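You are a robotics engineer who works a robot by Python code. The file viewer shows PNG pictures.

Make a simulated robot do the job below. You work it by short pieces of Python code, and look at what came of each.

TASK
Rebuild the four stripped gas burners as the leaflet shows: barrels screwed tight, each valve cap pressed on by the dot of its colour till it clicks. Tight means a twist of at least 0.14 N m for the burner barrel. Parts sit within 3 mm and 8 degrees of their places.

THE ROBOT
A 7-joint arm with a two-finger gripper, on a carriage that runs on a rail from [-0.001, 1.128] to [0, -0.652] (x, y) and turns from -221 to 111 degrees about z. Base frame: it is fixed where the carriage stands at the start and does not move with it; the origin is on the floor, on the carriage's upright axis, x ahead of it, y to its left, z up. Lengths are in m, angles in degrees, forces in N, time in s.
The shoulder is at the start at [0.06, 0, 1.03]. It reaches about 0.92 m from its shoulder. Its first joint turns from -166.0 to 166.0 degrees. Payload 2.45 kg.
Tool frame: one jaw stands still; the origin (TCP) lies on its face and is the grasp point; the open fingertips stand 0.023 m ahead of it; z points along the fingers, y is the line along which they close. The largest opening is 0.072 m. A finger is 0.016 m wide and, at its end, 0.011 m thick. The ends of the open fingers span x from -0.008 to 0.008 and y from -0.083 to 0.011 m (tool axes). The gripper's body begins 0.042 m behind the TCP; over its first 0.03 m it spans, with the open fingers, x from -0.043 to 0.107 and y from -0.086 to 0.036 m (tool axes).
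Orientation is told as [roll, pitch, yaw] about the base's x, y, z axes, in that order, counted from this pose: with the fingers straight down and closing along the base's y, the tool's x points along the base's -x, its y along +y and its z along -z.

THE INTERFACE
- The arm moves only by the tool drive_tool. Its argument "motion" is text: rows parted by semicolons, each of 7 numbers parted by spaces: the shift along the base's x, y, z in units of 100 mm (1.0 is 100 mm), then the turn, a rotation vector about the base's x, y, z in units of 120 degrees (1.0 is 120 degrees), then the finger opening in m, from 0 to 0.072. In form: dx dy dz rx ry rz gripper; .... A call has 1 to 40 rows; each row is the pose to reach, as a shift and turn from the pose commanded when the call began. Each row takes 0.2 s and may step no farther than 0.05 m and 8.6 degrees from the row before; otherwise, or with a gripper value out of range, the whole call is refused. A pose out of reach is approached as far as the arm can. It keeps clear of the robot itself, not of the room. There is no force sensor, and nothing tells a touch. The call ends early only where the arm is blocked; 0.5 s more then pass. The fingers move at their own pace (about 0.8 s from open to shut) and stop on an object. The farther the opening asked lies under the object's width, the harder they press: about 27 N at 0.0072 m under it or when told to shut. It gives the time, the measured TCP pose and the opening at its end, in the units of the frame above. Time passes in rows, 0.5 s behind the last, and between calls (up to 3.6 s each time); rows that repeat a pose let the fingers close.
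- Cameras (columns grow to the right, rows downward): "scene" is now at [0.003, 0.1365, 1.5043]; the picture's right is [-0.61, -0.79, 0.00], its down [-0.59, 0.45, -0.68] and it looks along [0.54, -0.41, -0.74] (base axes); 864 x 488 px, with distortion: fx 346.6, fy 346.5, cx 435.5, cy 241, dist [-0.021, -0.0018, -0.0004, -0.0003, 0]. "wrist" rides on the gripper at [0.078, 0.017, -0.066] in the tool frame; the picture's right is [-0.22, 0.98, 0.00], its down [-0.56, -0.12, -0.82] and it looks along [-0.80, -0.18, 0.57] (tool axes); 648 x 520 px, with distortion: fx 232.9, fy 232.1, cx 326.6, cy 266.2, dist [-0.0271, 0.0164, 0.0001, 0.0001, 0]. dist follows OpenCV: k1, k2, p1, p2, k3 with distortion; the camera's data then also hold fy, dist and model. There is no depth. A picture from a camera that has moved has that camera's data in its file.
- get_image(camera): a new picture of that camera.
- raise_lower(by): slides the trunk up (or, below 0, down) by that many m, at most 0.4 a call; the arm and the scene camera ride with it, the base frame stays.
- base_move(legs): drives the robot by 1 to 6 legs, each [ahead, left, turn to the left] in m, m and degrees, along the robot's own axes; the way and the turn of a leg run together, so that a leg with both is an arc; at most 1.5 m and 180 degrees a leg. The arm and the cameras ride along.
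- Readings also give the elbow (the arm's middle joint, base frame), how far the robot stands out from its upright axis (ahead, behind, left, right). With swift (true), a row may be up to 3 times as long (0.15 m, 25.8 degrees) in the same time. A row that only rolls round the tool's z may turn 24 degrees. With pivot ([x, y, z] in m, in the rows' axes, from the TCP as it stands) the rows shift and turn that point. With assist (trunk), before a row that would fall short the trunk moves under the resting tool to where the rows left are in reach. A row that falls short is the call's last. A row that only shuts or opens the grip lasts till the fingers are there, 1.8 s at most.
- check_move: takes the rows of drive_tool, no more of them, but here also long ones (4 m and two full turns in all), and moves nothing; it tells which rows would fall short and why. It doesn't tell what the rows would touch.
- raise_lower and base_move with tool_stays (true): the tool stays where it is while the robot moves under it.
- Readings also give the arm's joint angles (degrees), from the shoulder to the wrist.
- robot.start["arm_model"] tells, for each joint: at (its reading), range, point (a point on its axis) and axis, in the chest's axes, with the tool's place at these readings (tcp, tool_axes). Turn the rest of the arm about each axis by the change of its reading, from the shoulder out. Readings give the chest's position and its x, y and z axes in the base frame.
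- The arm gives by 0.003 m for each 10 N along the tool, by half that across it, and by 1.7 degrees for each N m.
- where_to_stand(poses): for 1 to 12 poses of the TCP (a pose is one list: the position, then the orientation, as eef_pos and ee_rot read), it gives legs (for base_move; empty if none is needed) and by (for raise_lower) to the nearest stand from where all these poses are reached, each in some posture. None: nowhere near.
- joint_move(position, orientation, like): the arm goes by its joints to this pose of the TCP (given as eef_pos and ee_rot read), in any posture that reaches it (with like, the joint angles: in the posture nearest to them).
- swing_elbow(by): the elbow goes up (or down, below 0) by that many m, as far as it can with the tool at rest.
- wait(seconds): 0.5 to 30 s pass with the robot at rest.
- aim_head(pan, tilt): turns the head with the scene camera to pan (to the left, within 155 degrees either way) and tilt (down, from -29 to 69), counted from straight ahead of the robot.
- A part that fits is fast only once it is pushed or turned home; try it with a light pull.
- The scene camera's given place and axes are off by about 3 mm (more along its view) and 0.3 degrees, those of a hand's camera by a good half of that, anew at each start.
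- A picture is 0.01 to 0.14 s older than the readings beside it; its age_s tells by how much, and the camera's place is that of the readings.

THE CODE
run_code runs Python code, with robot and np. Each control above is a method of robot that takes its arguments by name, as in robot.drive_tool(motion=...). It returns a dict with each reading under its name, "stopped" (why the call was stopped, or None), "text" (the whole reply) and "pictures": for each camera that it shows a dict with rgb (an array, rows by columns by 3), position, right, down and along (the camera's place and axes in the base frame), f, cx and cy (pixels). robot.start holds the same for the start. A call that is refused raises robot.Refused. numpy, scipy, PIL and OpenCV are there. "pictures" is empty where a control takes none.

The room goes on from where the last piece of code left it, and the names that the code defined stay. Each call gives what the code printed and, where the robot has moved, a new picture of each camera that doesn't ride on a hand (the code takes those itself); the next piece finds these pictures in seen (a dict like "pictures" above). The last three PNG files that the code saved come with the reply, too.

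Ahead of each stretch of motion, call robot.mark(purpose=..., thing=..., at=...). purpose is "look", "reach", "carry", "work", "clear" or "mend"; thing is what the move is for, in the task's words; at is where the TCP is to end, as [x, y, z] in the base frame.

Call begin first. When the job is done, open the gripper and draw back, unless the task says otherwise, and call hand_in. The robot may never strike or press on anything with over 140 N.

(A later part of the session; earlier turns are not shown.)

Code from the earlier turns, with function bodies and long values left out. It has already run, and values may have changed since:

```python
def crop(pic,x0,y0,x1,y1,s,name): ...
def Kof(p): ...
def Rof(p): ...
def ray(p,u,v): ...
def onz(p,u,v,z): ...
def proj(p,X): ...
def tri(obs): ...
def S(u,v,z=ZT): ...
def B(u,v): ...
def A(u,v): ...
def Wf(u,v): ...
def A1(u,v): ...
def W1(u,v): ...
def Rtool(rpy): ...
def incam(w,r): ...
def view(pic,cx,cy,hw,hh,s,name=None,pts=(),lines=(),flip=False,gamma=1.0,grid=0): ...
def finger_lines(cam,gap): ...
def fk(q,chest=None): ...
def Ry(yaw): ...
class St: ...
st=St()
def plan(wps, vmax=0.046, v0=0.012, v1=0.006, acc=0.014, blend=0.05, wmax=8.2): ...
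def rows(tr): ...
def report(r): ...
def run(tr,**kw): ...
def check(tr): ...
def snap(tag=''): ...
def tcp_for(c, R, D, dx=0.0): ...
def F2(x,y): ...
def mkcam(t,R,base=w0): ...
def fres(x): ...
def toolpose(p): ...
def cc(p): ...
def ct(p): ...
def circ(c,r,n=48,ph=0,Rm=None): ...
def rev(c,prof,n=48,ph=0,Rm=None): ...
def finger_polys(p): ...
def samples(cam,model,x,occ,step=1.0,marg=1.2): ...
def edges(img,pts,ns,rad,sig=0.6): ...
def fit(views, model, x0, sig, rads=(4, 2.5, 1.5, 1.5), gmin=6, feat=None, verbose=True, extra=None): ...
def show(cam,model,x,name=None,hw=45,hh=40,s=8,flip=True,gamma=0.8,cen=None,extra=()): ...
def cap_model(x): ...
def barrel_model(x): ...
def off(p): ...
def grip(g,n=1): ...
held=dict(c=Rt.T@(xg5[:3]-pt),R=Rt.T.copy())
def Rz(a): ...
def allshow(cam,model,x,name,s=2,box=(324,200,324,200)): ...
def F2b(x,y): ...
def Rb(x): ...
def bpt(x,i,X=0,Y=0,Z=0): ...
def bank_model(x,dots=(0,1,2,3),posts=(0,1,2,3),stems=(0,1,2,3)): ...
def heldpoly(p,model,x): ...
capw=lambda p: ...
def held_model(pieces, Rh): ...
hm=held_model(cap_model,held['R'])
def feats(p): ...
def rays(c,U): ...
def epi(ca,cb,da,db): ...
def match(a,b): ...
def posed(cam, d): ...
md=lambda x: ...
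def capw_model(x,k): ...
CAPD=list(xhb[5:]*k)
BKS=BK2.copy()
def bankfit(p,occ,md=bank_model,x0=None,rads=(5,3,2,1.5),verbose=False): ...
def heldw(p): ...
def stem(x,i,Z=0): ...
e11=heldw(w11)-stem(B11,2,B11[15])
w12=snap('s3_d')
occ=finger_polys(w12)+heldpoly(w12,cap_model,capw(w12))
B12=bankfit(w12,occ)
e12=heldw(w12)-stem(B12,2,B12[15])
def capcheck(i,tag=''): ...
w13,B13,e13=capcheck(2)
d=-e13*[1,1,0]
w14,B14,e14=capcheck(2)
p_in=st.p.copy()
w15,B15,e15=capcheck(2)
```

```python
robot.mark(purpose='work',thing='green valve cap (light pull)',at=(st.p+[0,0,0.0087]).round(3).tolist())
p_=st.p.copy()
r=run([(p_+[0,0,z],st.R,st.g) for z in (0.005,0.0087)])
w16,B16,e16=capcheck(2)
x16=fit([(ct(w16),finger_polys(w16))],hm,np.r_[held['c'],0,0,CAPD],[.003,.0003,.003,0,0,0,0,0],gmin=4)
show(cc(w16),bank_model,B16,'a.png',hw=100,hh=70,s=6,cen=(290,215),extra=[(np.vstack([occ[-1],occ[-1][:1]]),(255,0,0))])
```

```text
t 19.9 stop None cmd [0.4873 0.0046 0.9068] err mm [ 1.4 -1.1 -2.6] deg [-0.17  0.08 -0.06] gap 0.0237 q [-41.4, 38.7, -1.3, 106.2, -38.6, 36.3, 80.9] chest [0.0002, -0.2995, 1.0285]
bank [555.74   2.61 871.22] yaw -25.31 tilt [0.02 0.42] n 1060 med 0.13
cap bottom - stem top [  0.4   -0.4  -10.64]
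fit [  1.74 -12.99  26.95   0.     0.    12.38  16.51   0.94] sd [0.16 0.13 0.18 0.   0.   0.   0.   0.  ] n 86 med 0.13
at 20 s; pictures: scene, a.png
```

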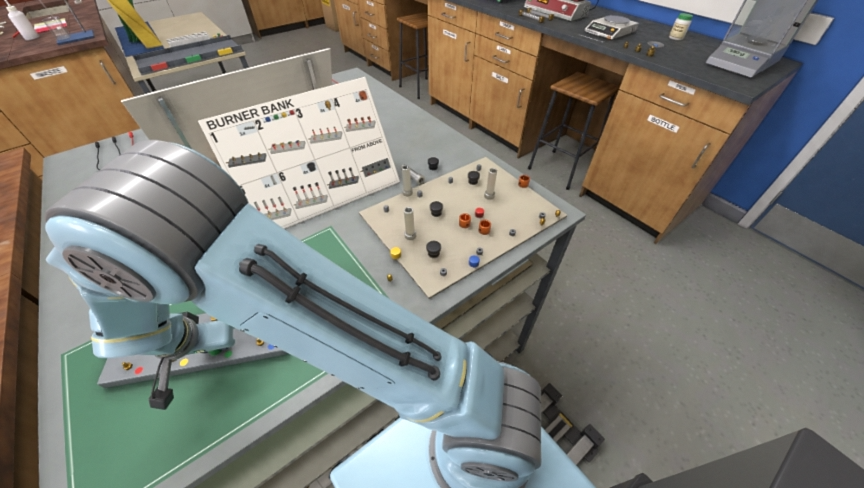

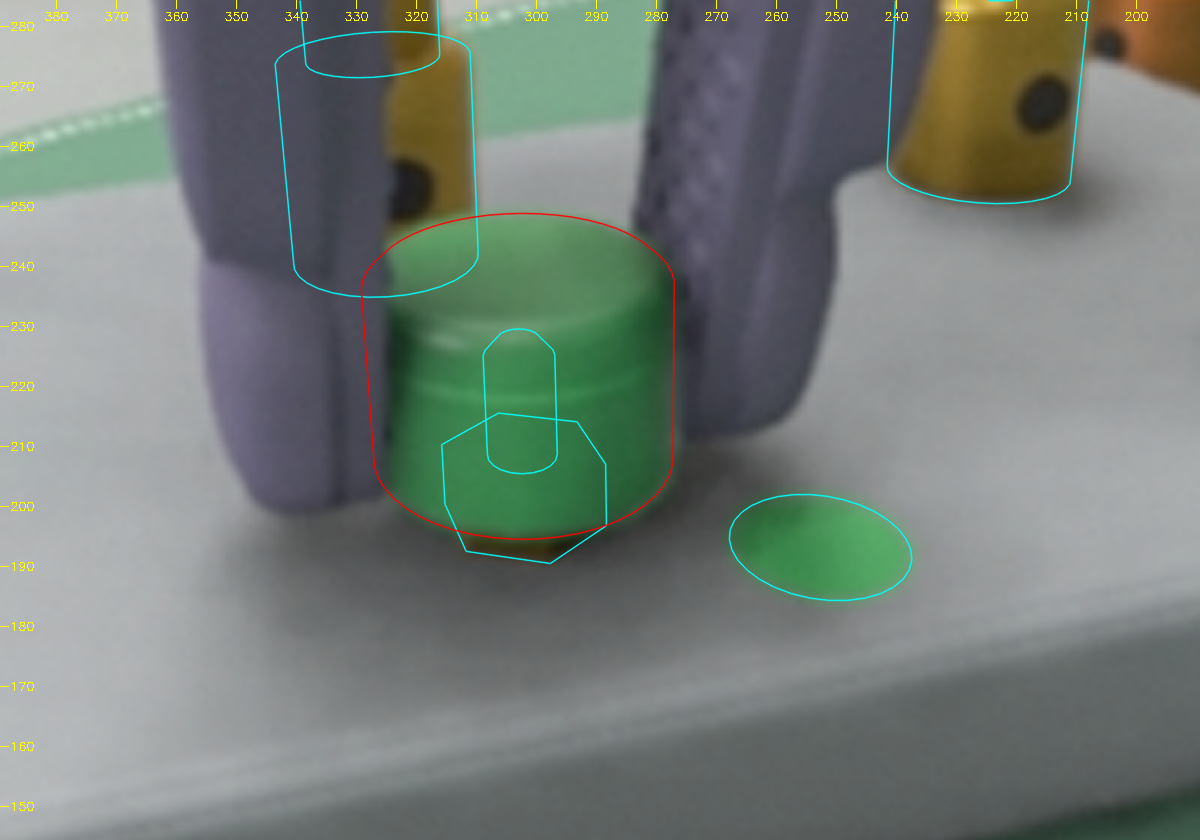

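```python
CAPD=[0.0123,0.0164,0.00094];ZB=0.8555
BKS[:3]=[0.5556,0.0026,0.8712];BKS[3]=np.radians(-25.2);BKS[19:]=0
def release(g,dz=0.0):
    tr=[]
    if abs(dz)>1e-6: tr.append((st.p+[0,0,dz],st.R,st.g))
    tr.append((st.p+[0,0,dz],st.R,g));return tr
def chain(tr,wps,**kw):
    sv=(st.p,st.R,st.g);st.p,st.R,st.g=tr[-1]
    try: out=tr+plan(wps,**kw)
    finally: st.p,st.R,st.g=sv
    return out
def yax(R): return R[:,1]
robot.mark(purpose='clear',thing='green valve cap',at=(st.p+[0,0,0.04]).round(3).tolist())
r=run(release(0.038,-0.0025))
Rg=Ry(-45)
cy=np.array([0.4965,-0.4185,ZB])
pre=cy+[0,0,0.0164+0.015+0.023]+yax(Rg)*0.0143
robot.mark(purpose='reach',thing='yellow valve cap',at=(pre-[0,0,0.028]).round(3).tolist())
tr=plan([(st.p+yax(st.R)*0.003+[0,0,0.075],),(pre+[0,0,0.065],Rg),(pre,)],blend=0.06)
r=run(tr)
p=snap('yellow_pre')
def capfind(p,c0,zs=0.001,rads=(8,5,3,1.5)):
    x=fit([(cc(p),finger_polys(p))],cap_model,[*c0,*CAPD],[.01,.01,0,0,0,0],rads=rads,verbose=False)
    x=fit([(cc(p),finger_polys(p))],cap_model,x,[.01,.01,zs,0,0,0],rads=(2,1.5));return x
xc=capfind(p,cy);print(off(p))
show(cc(p),cap_model,xc,'a.png',hw=80,hh=60,s=6)
view(p,324,260,324,260,2,'b.png',flip=True)
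```

```text
t 20.6 stop None cmd [0.4873 0.0046 0.9043] err mm [1.  1.  0.6] deg [-0.09  0.04 -0.03] gap 0.0383 q [-41.5, 38.8, -1.3, 106.2, -38.5, 36.3, 81.0] chest [0.0001, -0.2996, 1.0289]
t 23.9 stop None cmd [ 0.5066 -0.4084  0.9099] err mm [1.3 0.1 0.5] deg [ 0.07 -0.07  0.  ] gap 0.0383 q [17.4, 33.7, 4.8, 114.4, -14.4, 37.1, 26.4] chest [-0.0, -0.2997, 1.0289]
fit [ 490.87 -420.63  856.11   12.3    16.4     0.94] sd [0.05 0.12 0.17 0.   0.   0.  ] n 166 med 0.22
[0.0002 0.0003 0.    ]
at 24 s; pictures: scene, a.png, b.png
```

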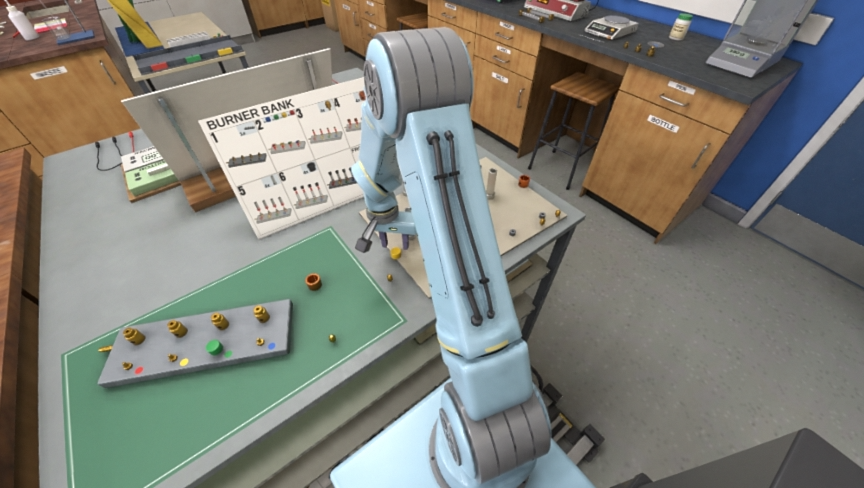

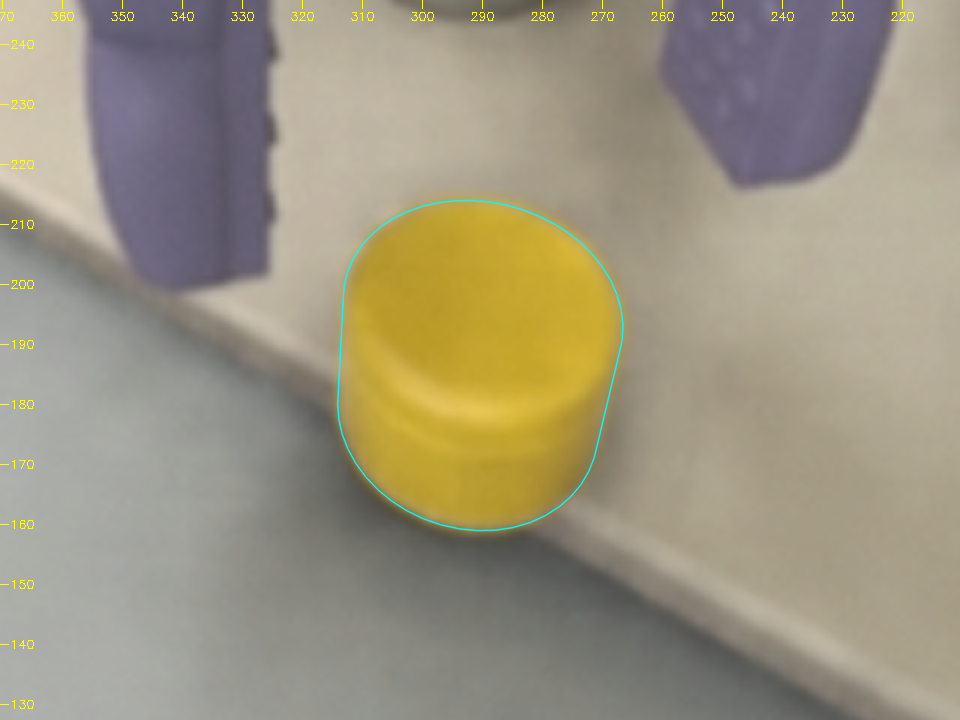

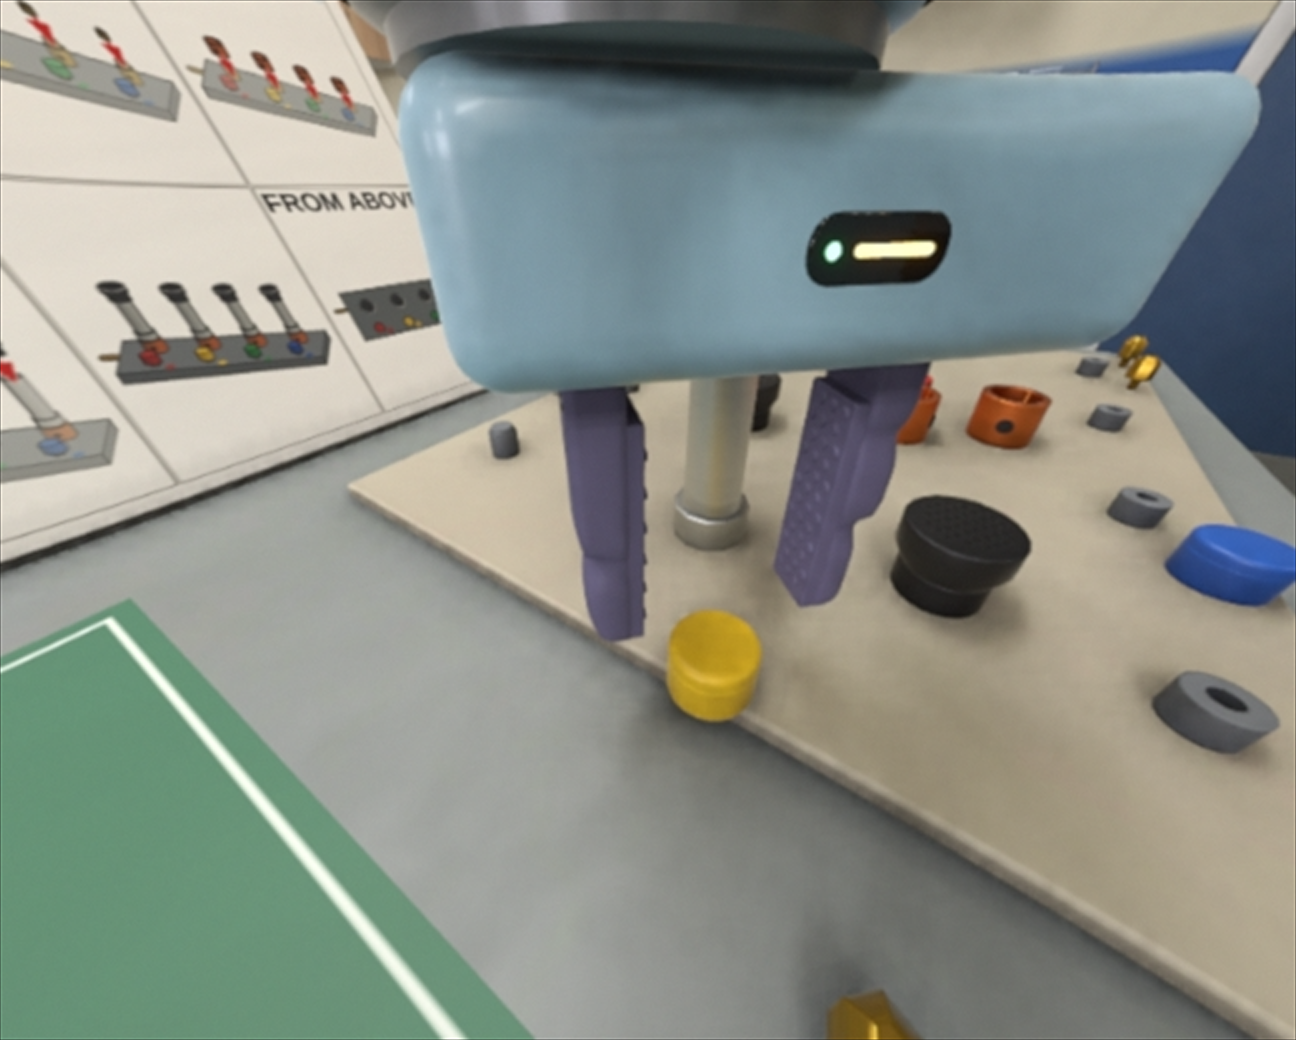

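```python
pl=p
view(pl,530,360,75,40,8,'c.png',flip=True);view(pl,510,475,65,35,10,'b.png',flip=True)
def grasp(p,c,D,zt,clear=0.0012,gx=0.0,R=None,gclose=None):
    # c: part's bottom centre as seen in picture p; zt: fingertips above its bottom
    R=st.R if R is None else R
    T=np.array(c)+[0,0,zt+0.023]+yax(R)*(D/2+clear)-R[:,0]*gx-off(p)
    mid=np.r_[T[:2],st.p[2]-0.3*(st.p[2]-T[2])]
    tr=plan([(mid,R),(T,)],v0=0.008,v1=0.004,acc=0.005,blend=0.01)
    return run(tr+[(T,R,max(0,D-0.010) if gclose is None else gclose)])
r=grasp(p,xc[:3],0.0246,0.0035,clear=0.001)
p=snap('yellow_held')
def capheld(p,c0):
    pt,Rt=toolpose(p);held['R']=Rt.T.copy();m=held_model(cap_model,held['R'])
    x=fit([(ct(p),finger_polys(p))],m,np.r_[c0,0,0,CAPD],[.003,.002,.003,0,0,0,0,0],gmin=4,rads=(5,3,2,1.5))
    held['c']=x[:3];return m,x
m,x=capheld(p,[0,-0.0126,0.0265])
show(ct(p),m,x,'a.png',hw=60,hh=50,s=8)
```

```text
t 25.6 stop None cmd [ 0.5    -0.4115  0.8826] err mm [ 0.7 -0.7 -0.4] deg [ 0.   -0.14  0.  ] gap 0.0239 q [17.7, 36.3, 4.2, 116.3, -13.4, 31.9, 27.5] chest [-0.0, -0.2997, 1.0289]
fit [ -0.43 -12.63  25.99   0.     0.    12.3   16.4    0.94] sd [0.12 0.07 0.13 0.   0.   0.   0.   0.  ] n 90 med 0.12
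at 26 s; pictures: scene, c.png, b.png, a.png
```

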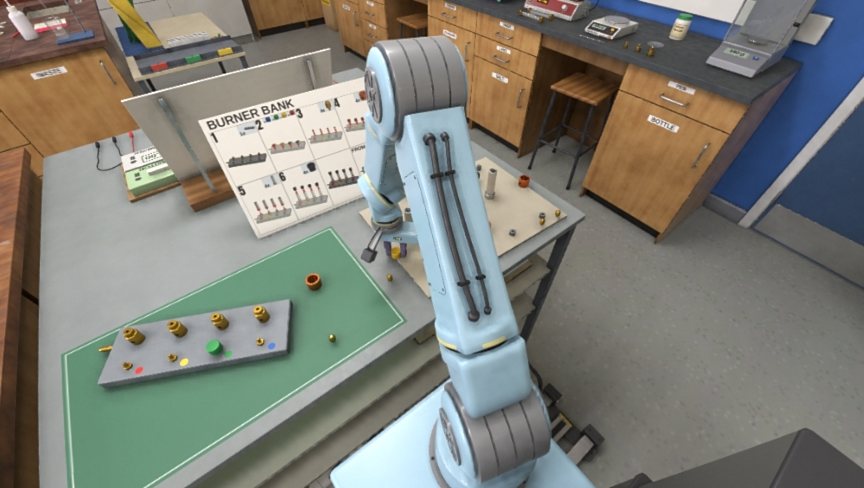

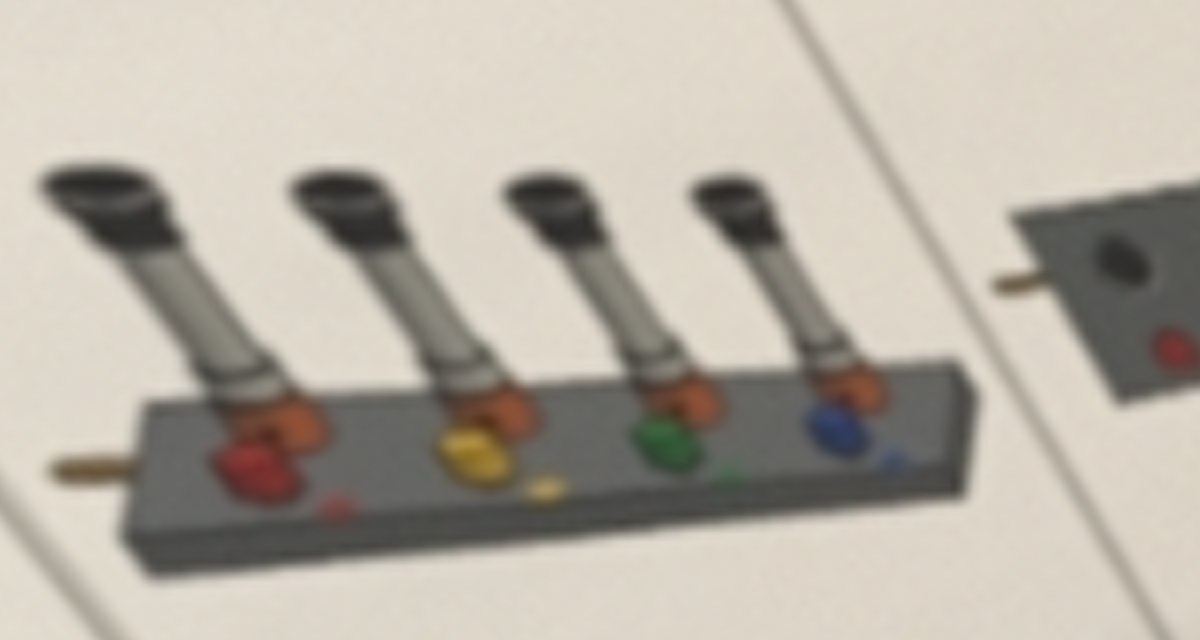

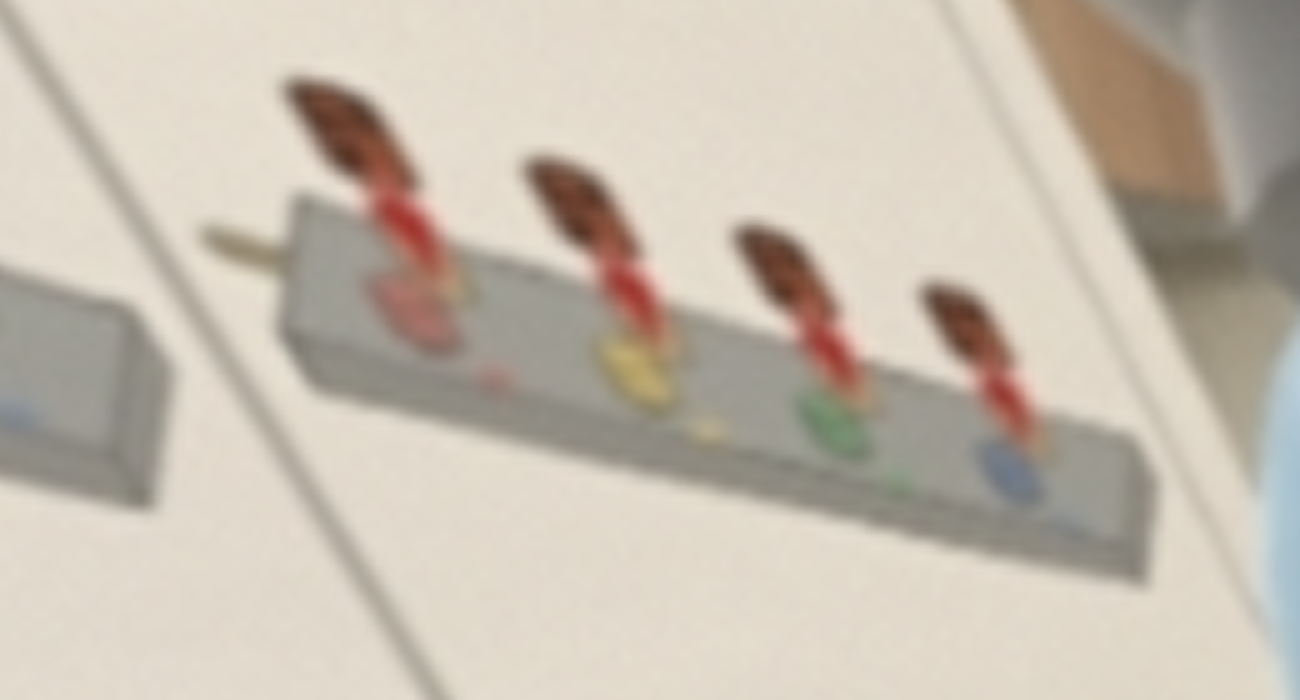

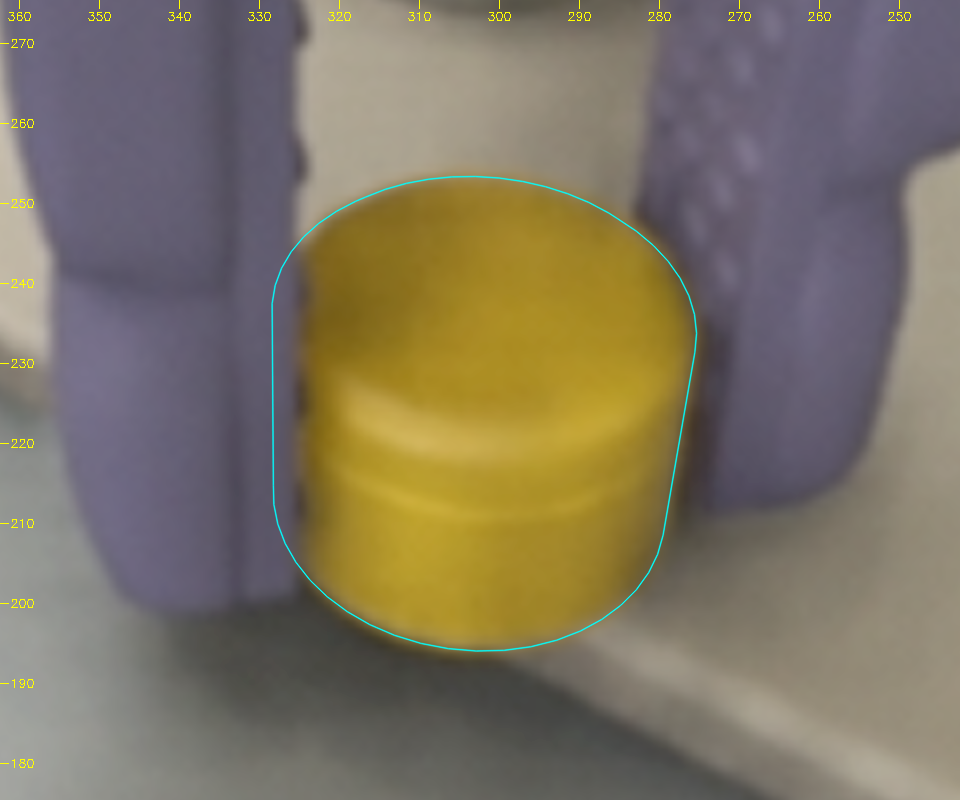

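```python
DONE=dict(caps={2},jets=set(),collars=set(),barrels=set(),heads=set())
def bank_now(x):
    return bank_model(x,stems=[i for i in range(4) if i not in DONE['caps']])
def bank_occ(p,x):
    c=cc(p);out=[]
    for i in DONE['caps']:
        out+=samples(c,cap_model,np.r_[stem(x,i,x[17]),CAPD[0]+0.0007,CAPD[1]+0.0007,0.0005],[])[1]
    return out
def capcheck(i,tag=''):
    p=snap(tag);occ=finger_polys(p)+heldpoly(p,cap_model,capw(p))+bank_occ(p,BKS)
    Bx=bankfit(p,occ,bank_now)
    m=held_model(cap_model,held['R'])
    x=fit([(ct(p),finger_polys(p))],m,np.r_[held['c'],0,0,CAPD],[.001,.0005,.001,0,0,0,0,0],gmin=4,rads=(2,1.5),verbose=False)
    e=heldw(p)-stem(Bx,i,Bx[15]);print('cap bottom - stem top',np.round(e*1000,2),'| held shift',np.round((x[:3]-held['c'])*1000,2));return p,Bx,e
def capshow(p,Bx,name='a.png'):
    o=heldpoly(p,cap_model,capw(p))[0]
    show(cc(p),bank_now,Bx,name,hw=110,hh=70,s=5,cen=(300,205),extra=[(np.vstack([o,o[:1]]),(255,0,0))])
Rp=Ry(-25.2)
T=stem(BKS,1,BKS[15]+0.006)-Rp@held['c']
robot.mark(purpose='carry',thing='yellow valve cap',at=(T-[0,0,0.016]).round(3).tolist())
r=run(plan([(np.r_[st.p[:2],0.975],),(np.r_[T[:2],0.975],Rp),(T,)],blend=0.045,v1=0.004,acc=0.011))
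p,Bx,e=capcheck(1);capshow(p,Bx)
```

```text
t 29.3 stop None cmd [0.527  0.0742 0.9198] err mm [ 0.7 -1.2  1.3] deg [ 0.05 -0.36 -0.3 ] gap 0.0239 q [-31.6, 47.4, 11.6, 82.6, -27.1, 59.4, 56.1] chest [0.0001, -0.2997, 1.0288]
bank [554.84   3.08 871.33] yaw -25.16 tilt [0.02 0.23] n 1028 med 0.13
cap bottom - stem top [ 0.29 -0.96  7.39] | held shift [ 0.16  0.22 -0.35]
at 29 s; pictures: scene, a.png
```

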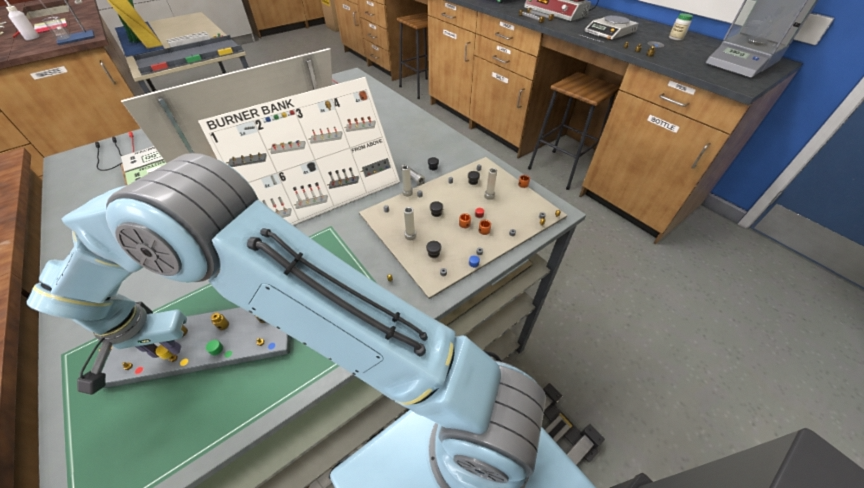

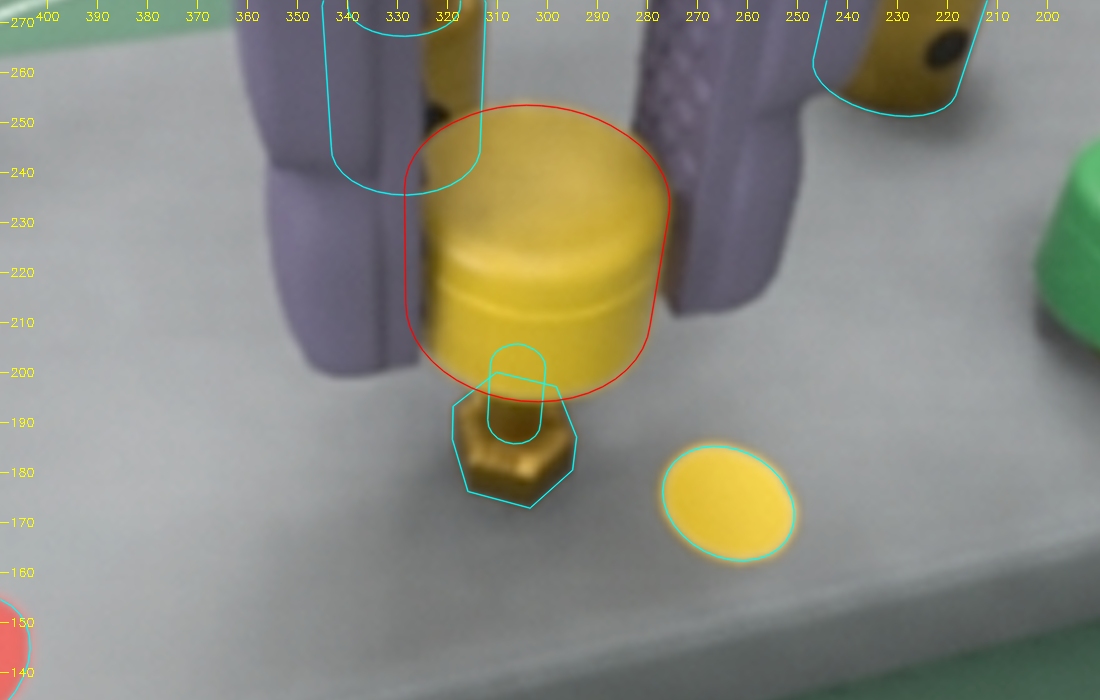

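```python
xx=fit([(cc(p),finger_polys(p))],cap_model,np.r_[stem(Bx,2,Bx[17]),CAPD],[0,0,.001,.001,.001,0],rads=(3,2,1.5));print('cap bottom over bank',(xx[2]-stem(Bx,2)[2])*1000)
def down(e,zend,step=0.0035):
    # correct xy in the first row, then go straight down till the part's bottom is at zend
    dz=zend-e[2];n=max(2,int(np.ceil(abs(dz)/step)))
    return [(st.p+[-e[0],-e[1],dz*k/n],st.R,st.g) for k in range(1,n+1)]
def press_cap(i,e,name):
    robot.mark(purpose='work',thing=name+' valve cap (press on, light pull)',at=(st.p+[0,0,-0.0106-e[2]]).round(3).tolist())
    run(down(e,-0.004));p,Bx,e=capcheck(i)
    if e[2]>-0.0025: capshow(p,Bx);print('NOT ENTERED');return p,Bx,e
    dz=-0.0106-e[2];p0=st.p+[0,0,dz]
    run([(st.p+[0,0,(dz-0.0065)*k/4],st.R,st.g) for k in range(1,5)]);p,Bx,e=capcheck(i)
    run([(p0+[0,0,z],st.R,st.g) for z in(-0.001,0.003)]);p,Bx,e=capcheck(i);capshow(p,Bx);return p,Bx,e
p,Bx,e=press_cap(1,e,'yellow')
```

```text
fit [487.24  -9.35 877.91  12.27  16.57   0.94] sd [0.   0.   0.07 0.03 0.09 0.  ] n 161 med 0.12
cap bottom over bank 6.3193123059355205
t 30.4 stop None cmd [0.5267 0.0752 0.9084] err mm [ 1.3 -0.6  1.7] deg [ 0.05 -0.36 -0.2 ] gap 0.0239 q [-31.9, 48.4, 11.4, 82.8, -26.8, 58.0, 56.8] chest [-0.0, -0.2997, 1.0288]
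bank [554.88   2.99 871.51] yaw -25.12 tilt [0.01 0.28] n 1056 med 0.13
cap bottom - stem top [-0.17  0.42 -5.15] | held shift [ 0.6   0.1  -0.67]
t 31.4 stop None cmd [0.5267 0.0752 0.8965] err mm [-0.4 -1.2  9.1] deg [-0.04 -0.31 -0.3 ] gap 0.0239 q [-32.0, 49.0, 11.2, 82.6, -26.7, 57.6, 56.9] chest [-0.0007, -0.2993, 1.0305]
bank [554.74   3.29 872.19] yaw -25.04 tilt [0.   0.21] n 1063 med 0.13
cap bottom - stem top [-0.37  0.59 -9.7 ] | held shift [ 0.39  0.05 -0.52]
t 32.0 stop None cmd [0.5267 0.0752 0.906 ] err mm [-0.4 -1.2 -0.4] deg [-0.04 -0.31 -0.3 ] gap 0.0239 q [-32.0, 48.7, 11.2, 82.9, -26.6, 57.6, 56.9] chest [0.0002, -0.2997, 1.0299]
bank [554.78   3.34 872.33] yaw -25.02 tilt [0.03 0.2 ] n 1062 med 0.13
cap bottom - stem top [-0.35  0.6  -9.73] | held shift [ 0.46  0.02 -0.6 ]
at 32 s; pictures: scene, a.png
```

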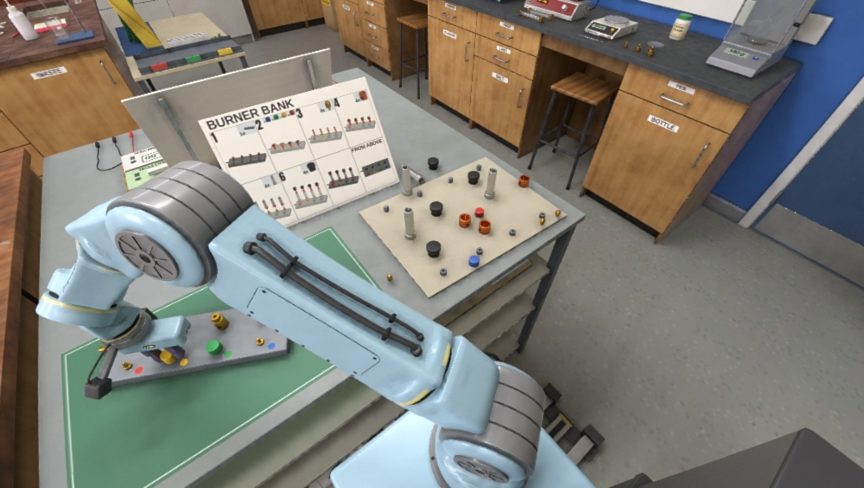

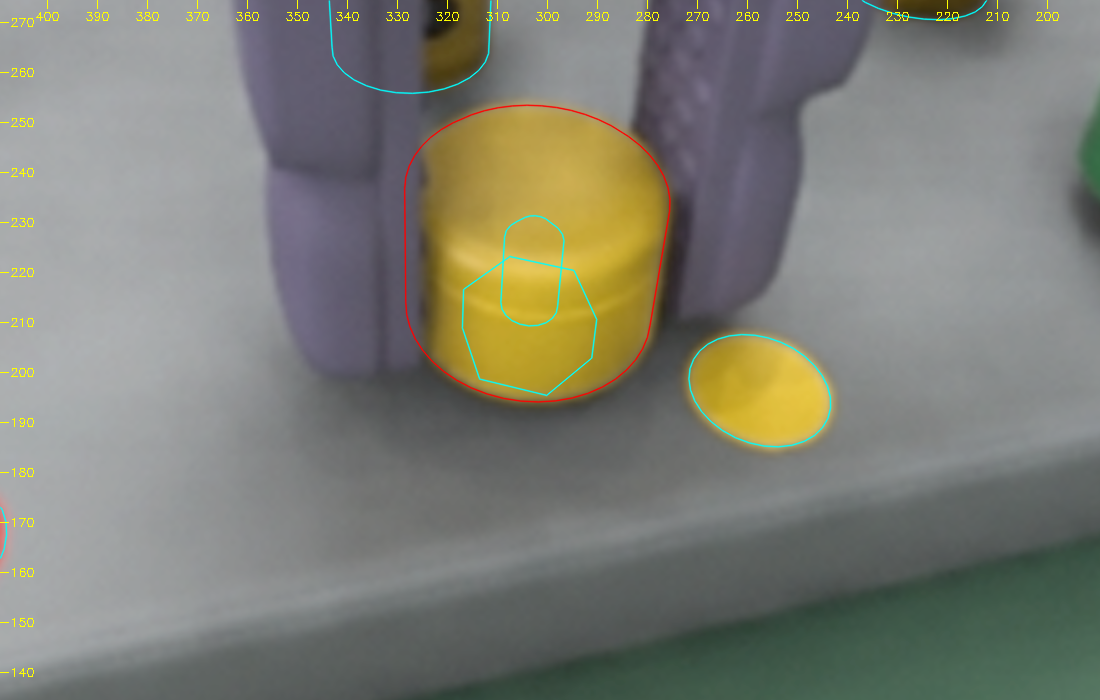

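```python
DONE['caps'].add(1);CAPD=[0.0123,0.0165,0.00094]
def letgo(thing,g,dz=0.0):
    robot.mark(purpose='clear',thing=thing,at=(st.p+[0,0,0.04]).round(3).tolist())
    return run(release(g,dz))
def reach(thing,c,D,h,R,g,zfly=0.975,above=0.015,clear=0.002,side=0.003):
    pre=np.array(c)+[0,0,h+above+0.023]+yax(R)*(D/2+clear)
    robot.mark(purpose='reach',thing=thing,at=(pre-[0,0,above+0.01]).round(3).tolist())
    up=st.p+yax(st.R)*side;up[2]=max(zfly,st.p[2]+0.02)
    tr=plan([(up,),(np.r_[pre[:2],max(zfly,pre[2]+0.03)],R,g),(pre,)],blend=0.05)
    r=run(tr);return snap(thing+'_pre')
letgo('yellow valve cap',0.038,-0.002)
cb=[0.357,-0.554,ZB]
p=reach('blue valve cap',cb,0.0246,0.0165,Ry(-25.2),0.038)
xc=capfind(p,cb);print(off(p))
show(cc(p),cap_model,xc,'a.png',hw=80,hh=60,s=6)
view(p,324,260,324,260,2,'b.png',flip=True)
```

```text
t 32.8 stop None cmd [0.5267 0.0752 0.904 ] err mm [ 0.5  0.1 -1.4] deg [ 0.05 -0.36 -0.3 ] gap 0.0378 q [-32.0, 48.9, 11.2, 82.8, -26.5, 57.3, 57.0] chest [0.0002, -0.2998, 1.0302]
t 37.1 stop None cmd [ 0.3631 -0.5411  0.91  ] err mm [0.2 0.1 1.5] deg [ 0.09 -0.04 -0.1 ] gap 0.0378 q [43.5, 27.4, 5.9, 128.5, -13.7, 28.2, -14.1] chest [-0.0, -0.2997, 1.0301]
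fit [ 359.05 -553.12  856.45   12.3    16.5     0.94] sd [0.07 0.08 0.15 0.   0.   0.  ] n 147 med 0.12
[0.0004 0.0002 0.0015]
at 37 s; pictures: scene, a.png, b.png
```

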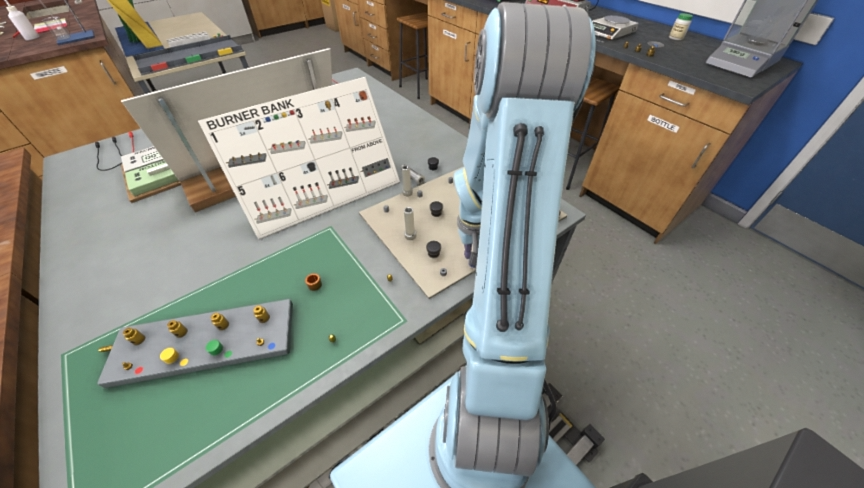

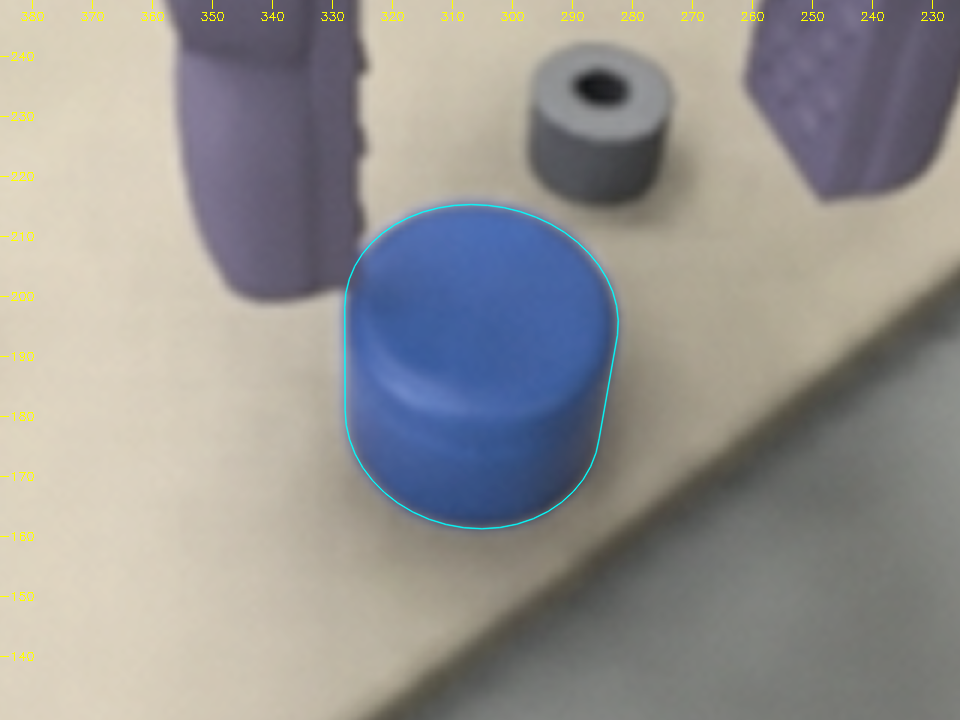

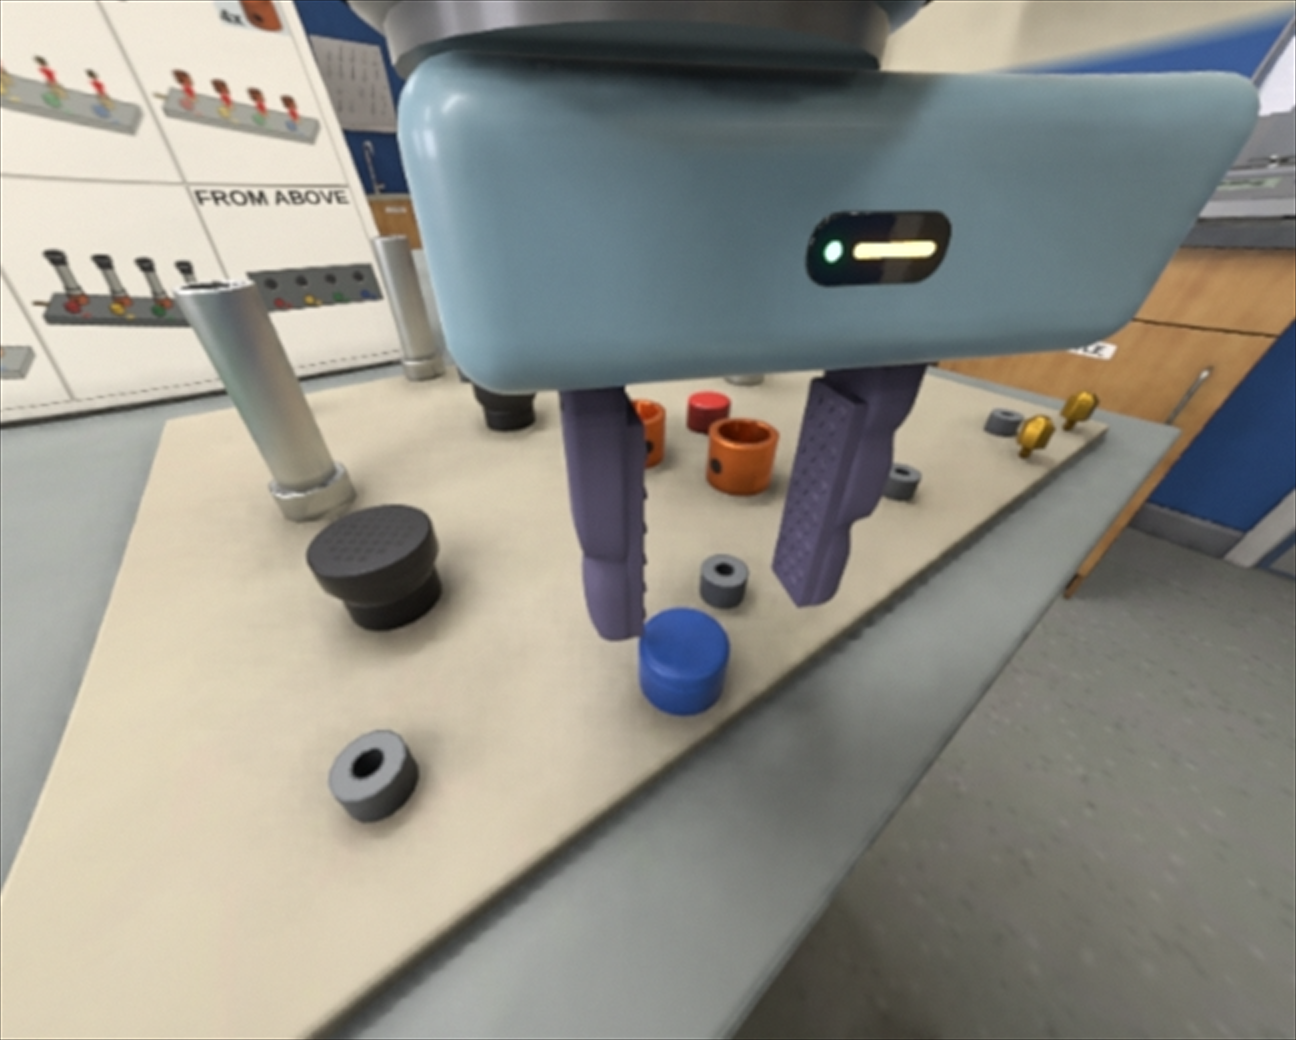

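```python
pb=p
p=snap('blue_pre2');xc=capfind(p,xc[:3]);assert fit.med<0.3 and fit.n>100
r=grasp(p,xc[:3],0.0246,0.0035)
p=snap('blue_held');m,x=capheld(p,[0,-0.0126,0.0265]);show(ct(p),m,x,'b.png',hw=60,hh=50,s=6)
assert 0.0228<r['finger_gap']<0.025 and fit.med<0.3
def carry(thing,target,R,zfly=0.975,drop=0.016):
    T=np.array(target)-R@held['c']
    robot.mark(purpose='carry',thing=thing,at=(T-[0,0,drop]).round(3).tolist())
    return run(plan([(np.r_[st.p[:2],zfly],),(np.r_[T[:2],max(zfly,T[2]+0.025)],R),(T,)],blend=0.045,v1=0.004,acc=0.011))
r=carry('blue valve cap',stem(BKS,3,BKS[15]+0.006),Rp,zfly=0.965)
p,Bx,e=capcheck(3);capshow(p,Bx)
```

```text
fit [ 359.04 -553.1   856.48   12.3    16.5     0.94] sd [0.07 0.08 0.15 0.   0.   0.  ] n 147 med 0.12
t 38.6 stop None cmd [ 0.3644 -0.5411  0.8815] err mm [ 0.1  0.4 -0.4] deg [ 0.13  0.05 -0.  ] gap 0.0235 q [42.4, 31.5, 4.8, 129.0, -13.1, 22.8, -11.9] chest [0.0001, -0.2998, 1.0301]
fit [ -0.15 -12.93  25.41   0.     0.    12.3   16.5    0.94] sd [0.11 0.07 0.13 0.   0.   0.   0.   0.  ] n 88 med 0.11
t 42.4 stop None cmd [ 0.4593 -0.0704  0.9192] err mm [ 1.2 -0.5  0.7] deg [ 0.13  0.05 -0.  ] gap 0.0235 q [-21.1, 33.0, 11.3, 114.1, -21.1, 39.4, 54.9] chest [0.0013, -0.3003, 1.0297]
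bank [554.77   2.89 871.9 ] yaw -25.23 tilt [-0.19  0.05] n 837 med 0.13
cap bottom - stem top [ 0.84 -0.11  6.78] | held shift [ 0.11  0.24 -0.25]
at 42 s; pictures: scene, b.png, a.png
```

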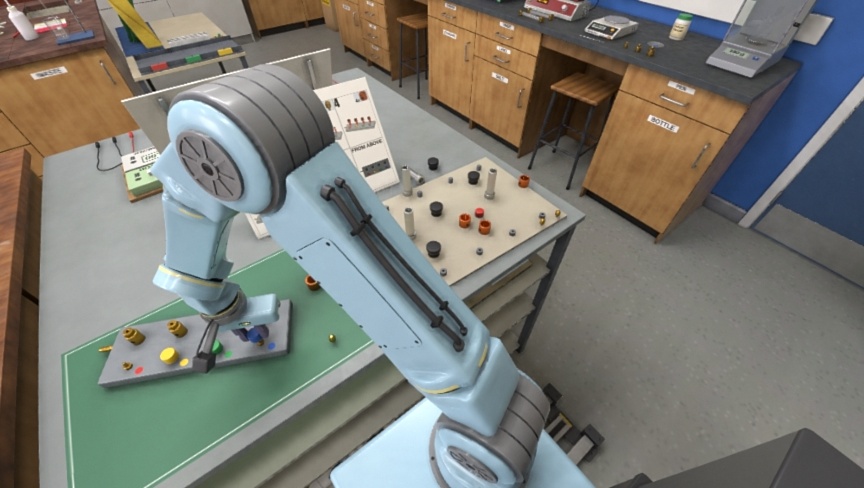

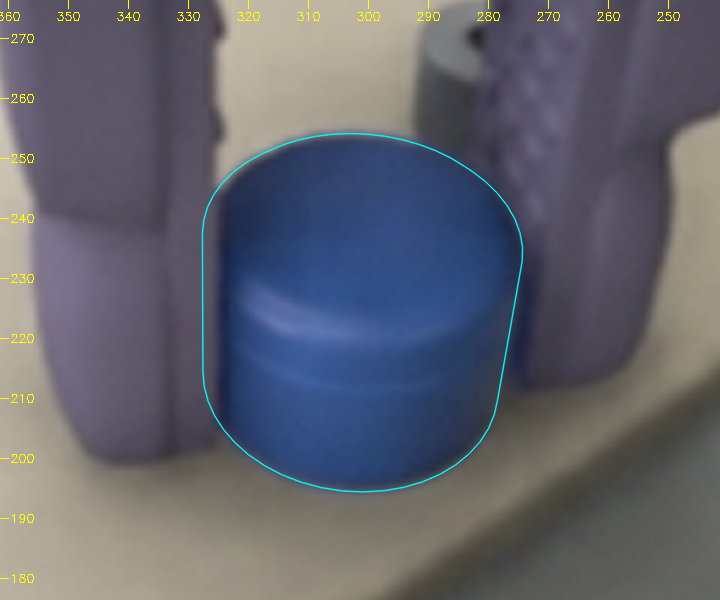

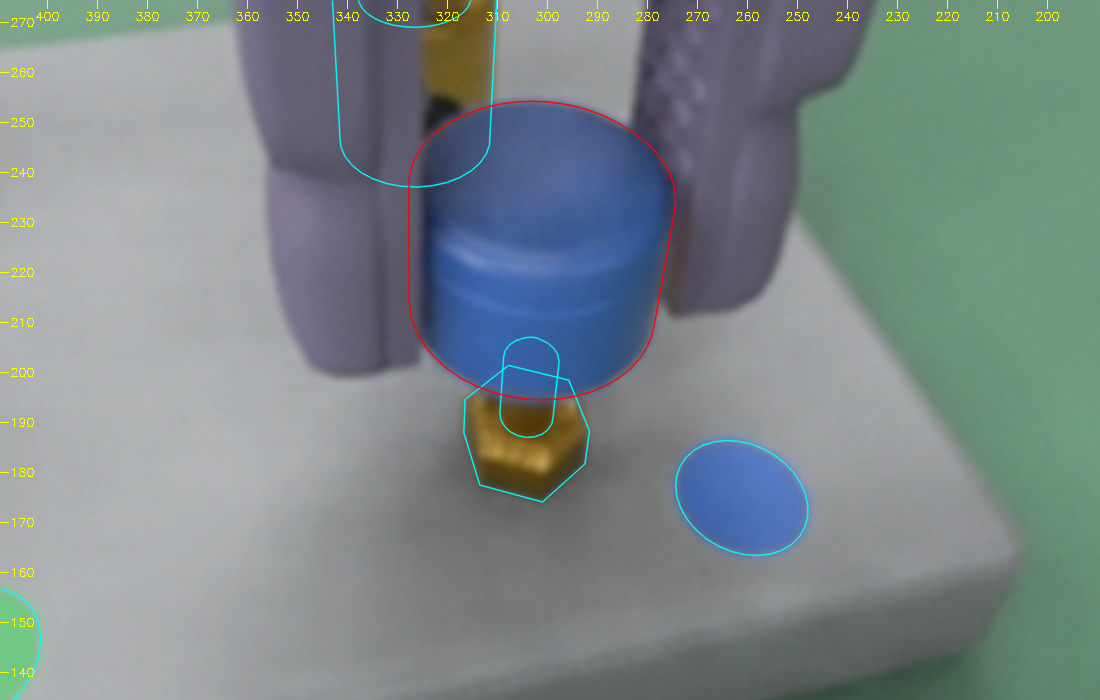

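```python
p,Bx,e=press_cap(3,e,'blue')
```

```text
t 43.4 stop None cmd [ 0.4584 -0.0703  0.9085] err mm [ 2.2 -0.3 -0.1] deg [ 0.18  0.14 -0.  ] gap 0.0235 q [-21.5, 34.2, 10.8, 114.6, -20.9, 37.4, 55.8] chest [0.0013, -0.3003, 1.0297]
bank [556.76   1.54 872.43] yaw -25.20 tilt [-0.08  0.05] n 772 med 0.13
cap bottom - stem top [ 0.12 -0.42 -4.76] | held shift [ 0.84  0.47 -0.84]
t 44.4 stop None cmd [ 0.4584 -0.0703  0.8961] err mm [ 0.1 -0.3  7.3] deg [ 0.09 -0.04  0.  ] gap 0.0235 q [-21.9, 34.9, 10.4, 114.5, -21.0, 36.6, 56.3] chest [-0.0018, -0.3002, 1.03]
bank [555.29   1.62 871.86] yaw -25.16 tilt [-0.2   0.21] n 725 med 0.12
cap bottom - stem top [ -0.14  -0.01 -10.2 ] | held shift [ 0.33  0.29 -0.38]
t 45.1 stop None cmd [ 0.4584 -0.0703  0.9056] err mm [ 0.1 -0.4 -2.2] deg [ 0.13  0.05 -0.  ] gap 0.0235 q [-21.8, 34.6, 10.5, 114.7, -20.8, 36.6, 56.1] chest [0.0003, -0.2974, 1.03]
bank [555.32   1.64 872.24] yaw -25.15 tilt [-0.06  0.13] n 720 med 0.12
cap bottom - stem top [ -0.14  -0.   -10.2 ] | held shift [ 0.32  0.43 -0.44]
at 45 s; pictures: scene, a.png
```

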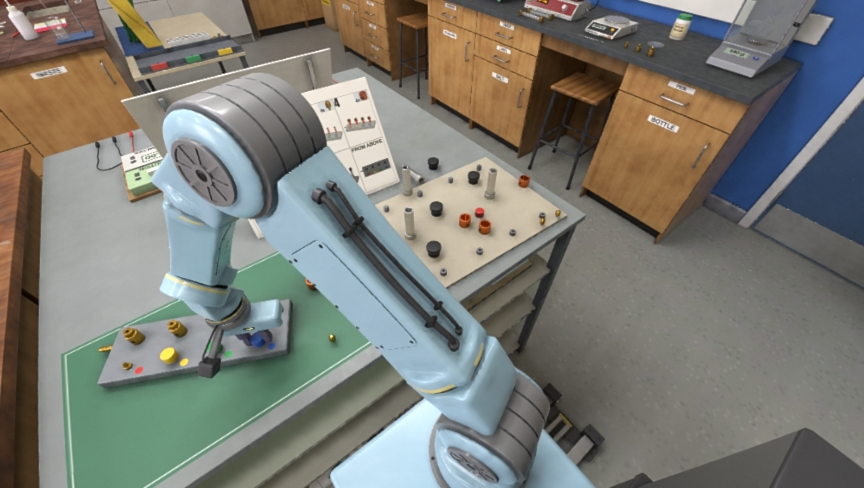

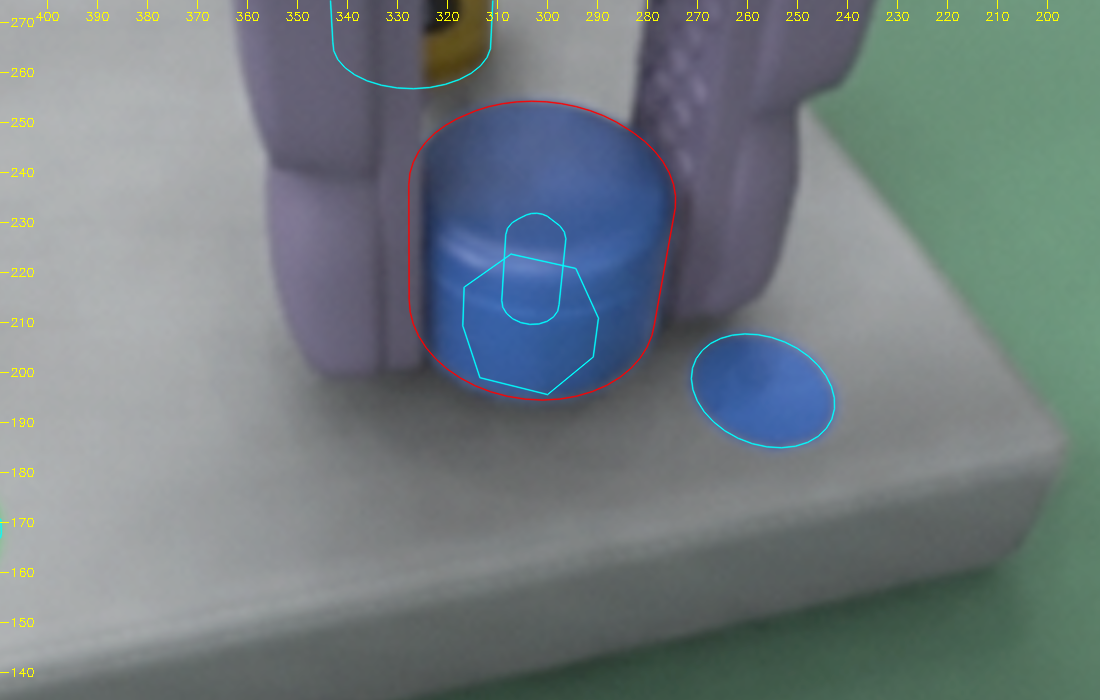

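```python
DONE['caps'].add(3)
letgo('blue valve cap',0.038,-0.0025)
cr=[0.4765,-0.679,ZB]
p=reach('red valve cap',cr,0.0246,0.0165,Ry(-45),0.038,zfly=0.99)
xc=capfind(p,cr);print(off(p))
show(cc(p),cap_model,xc,'a.png',hw=80,hh=60,s=6)
view(p,324,260,324,260,2,'b.png',flip=True)
```

```text
t 45.8 stop None cmd [ 0.4584 -0.0703  0.9031] err mm [ 0.2 -0.   0.5] deg [ 0.22  0.01 -0.  ] gap 0.0377 q [-21.8, 34.7, 10.5, 114.7, -20.7, 36.5, 56.1] chest [0.0001, -0.2974, 1.0304]
t 50.1 stop None cmd [ 0.4866 -0.6689  0.91  ] err mm [0.5 1.9 0.4] deg [-0.07  0.21  0.1 ] gap 0.0377 q [42.2, 44.1, 2.2, 91.4, -16.0, 52.1, -7.7] chest [0.0001, -0.2975, 1.0304]
fit [ 474.13 -677.97  856.04   12.3    16.5     0.94] sd [0.04 0.1  0.14 0.   0.   0.  ] n 164 med 0.12
[-0.0008  0.0026 -0.0002]
at 50 s; pictures: scene, a.png, b.png
```

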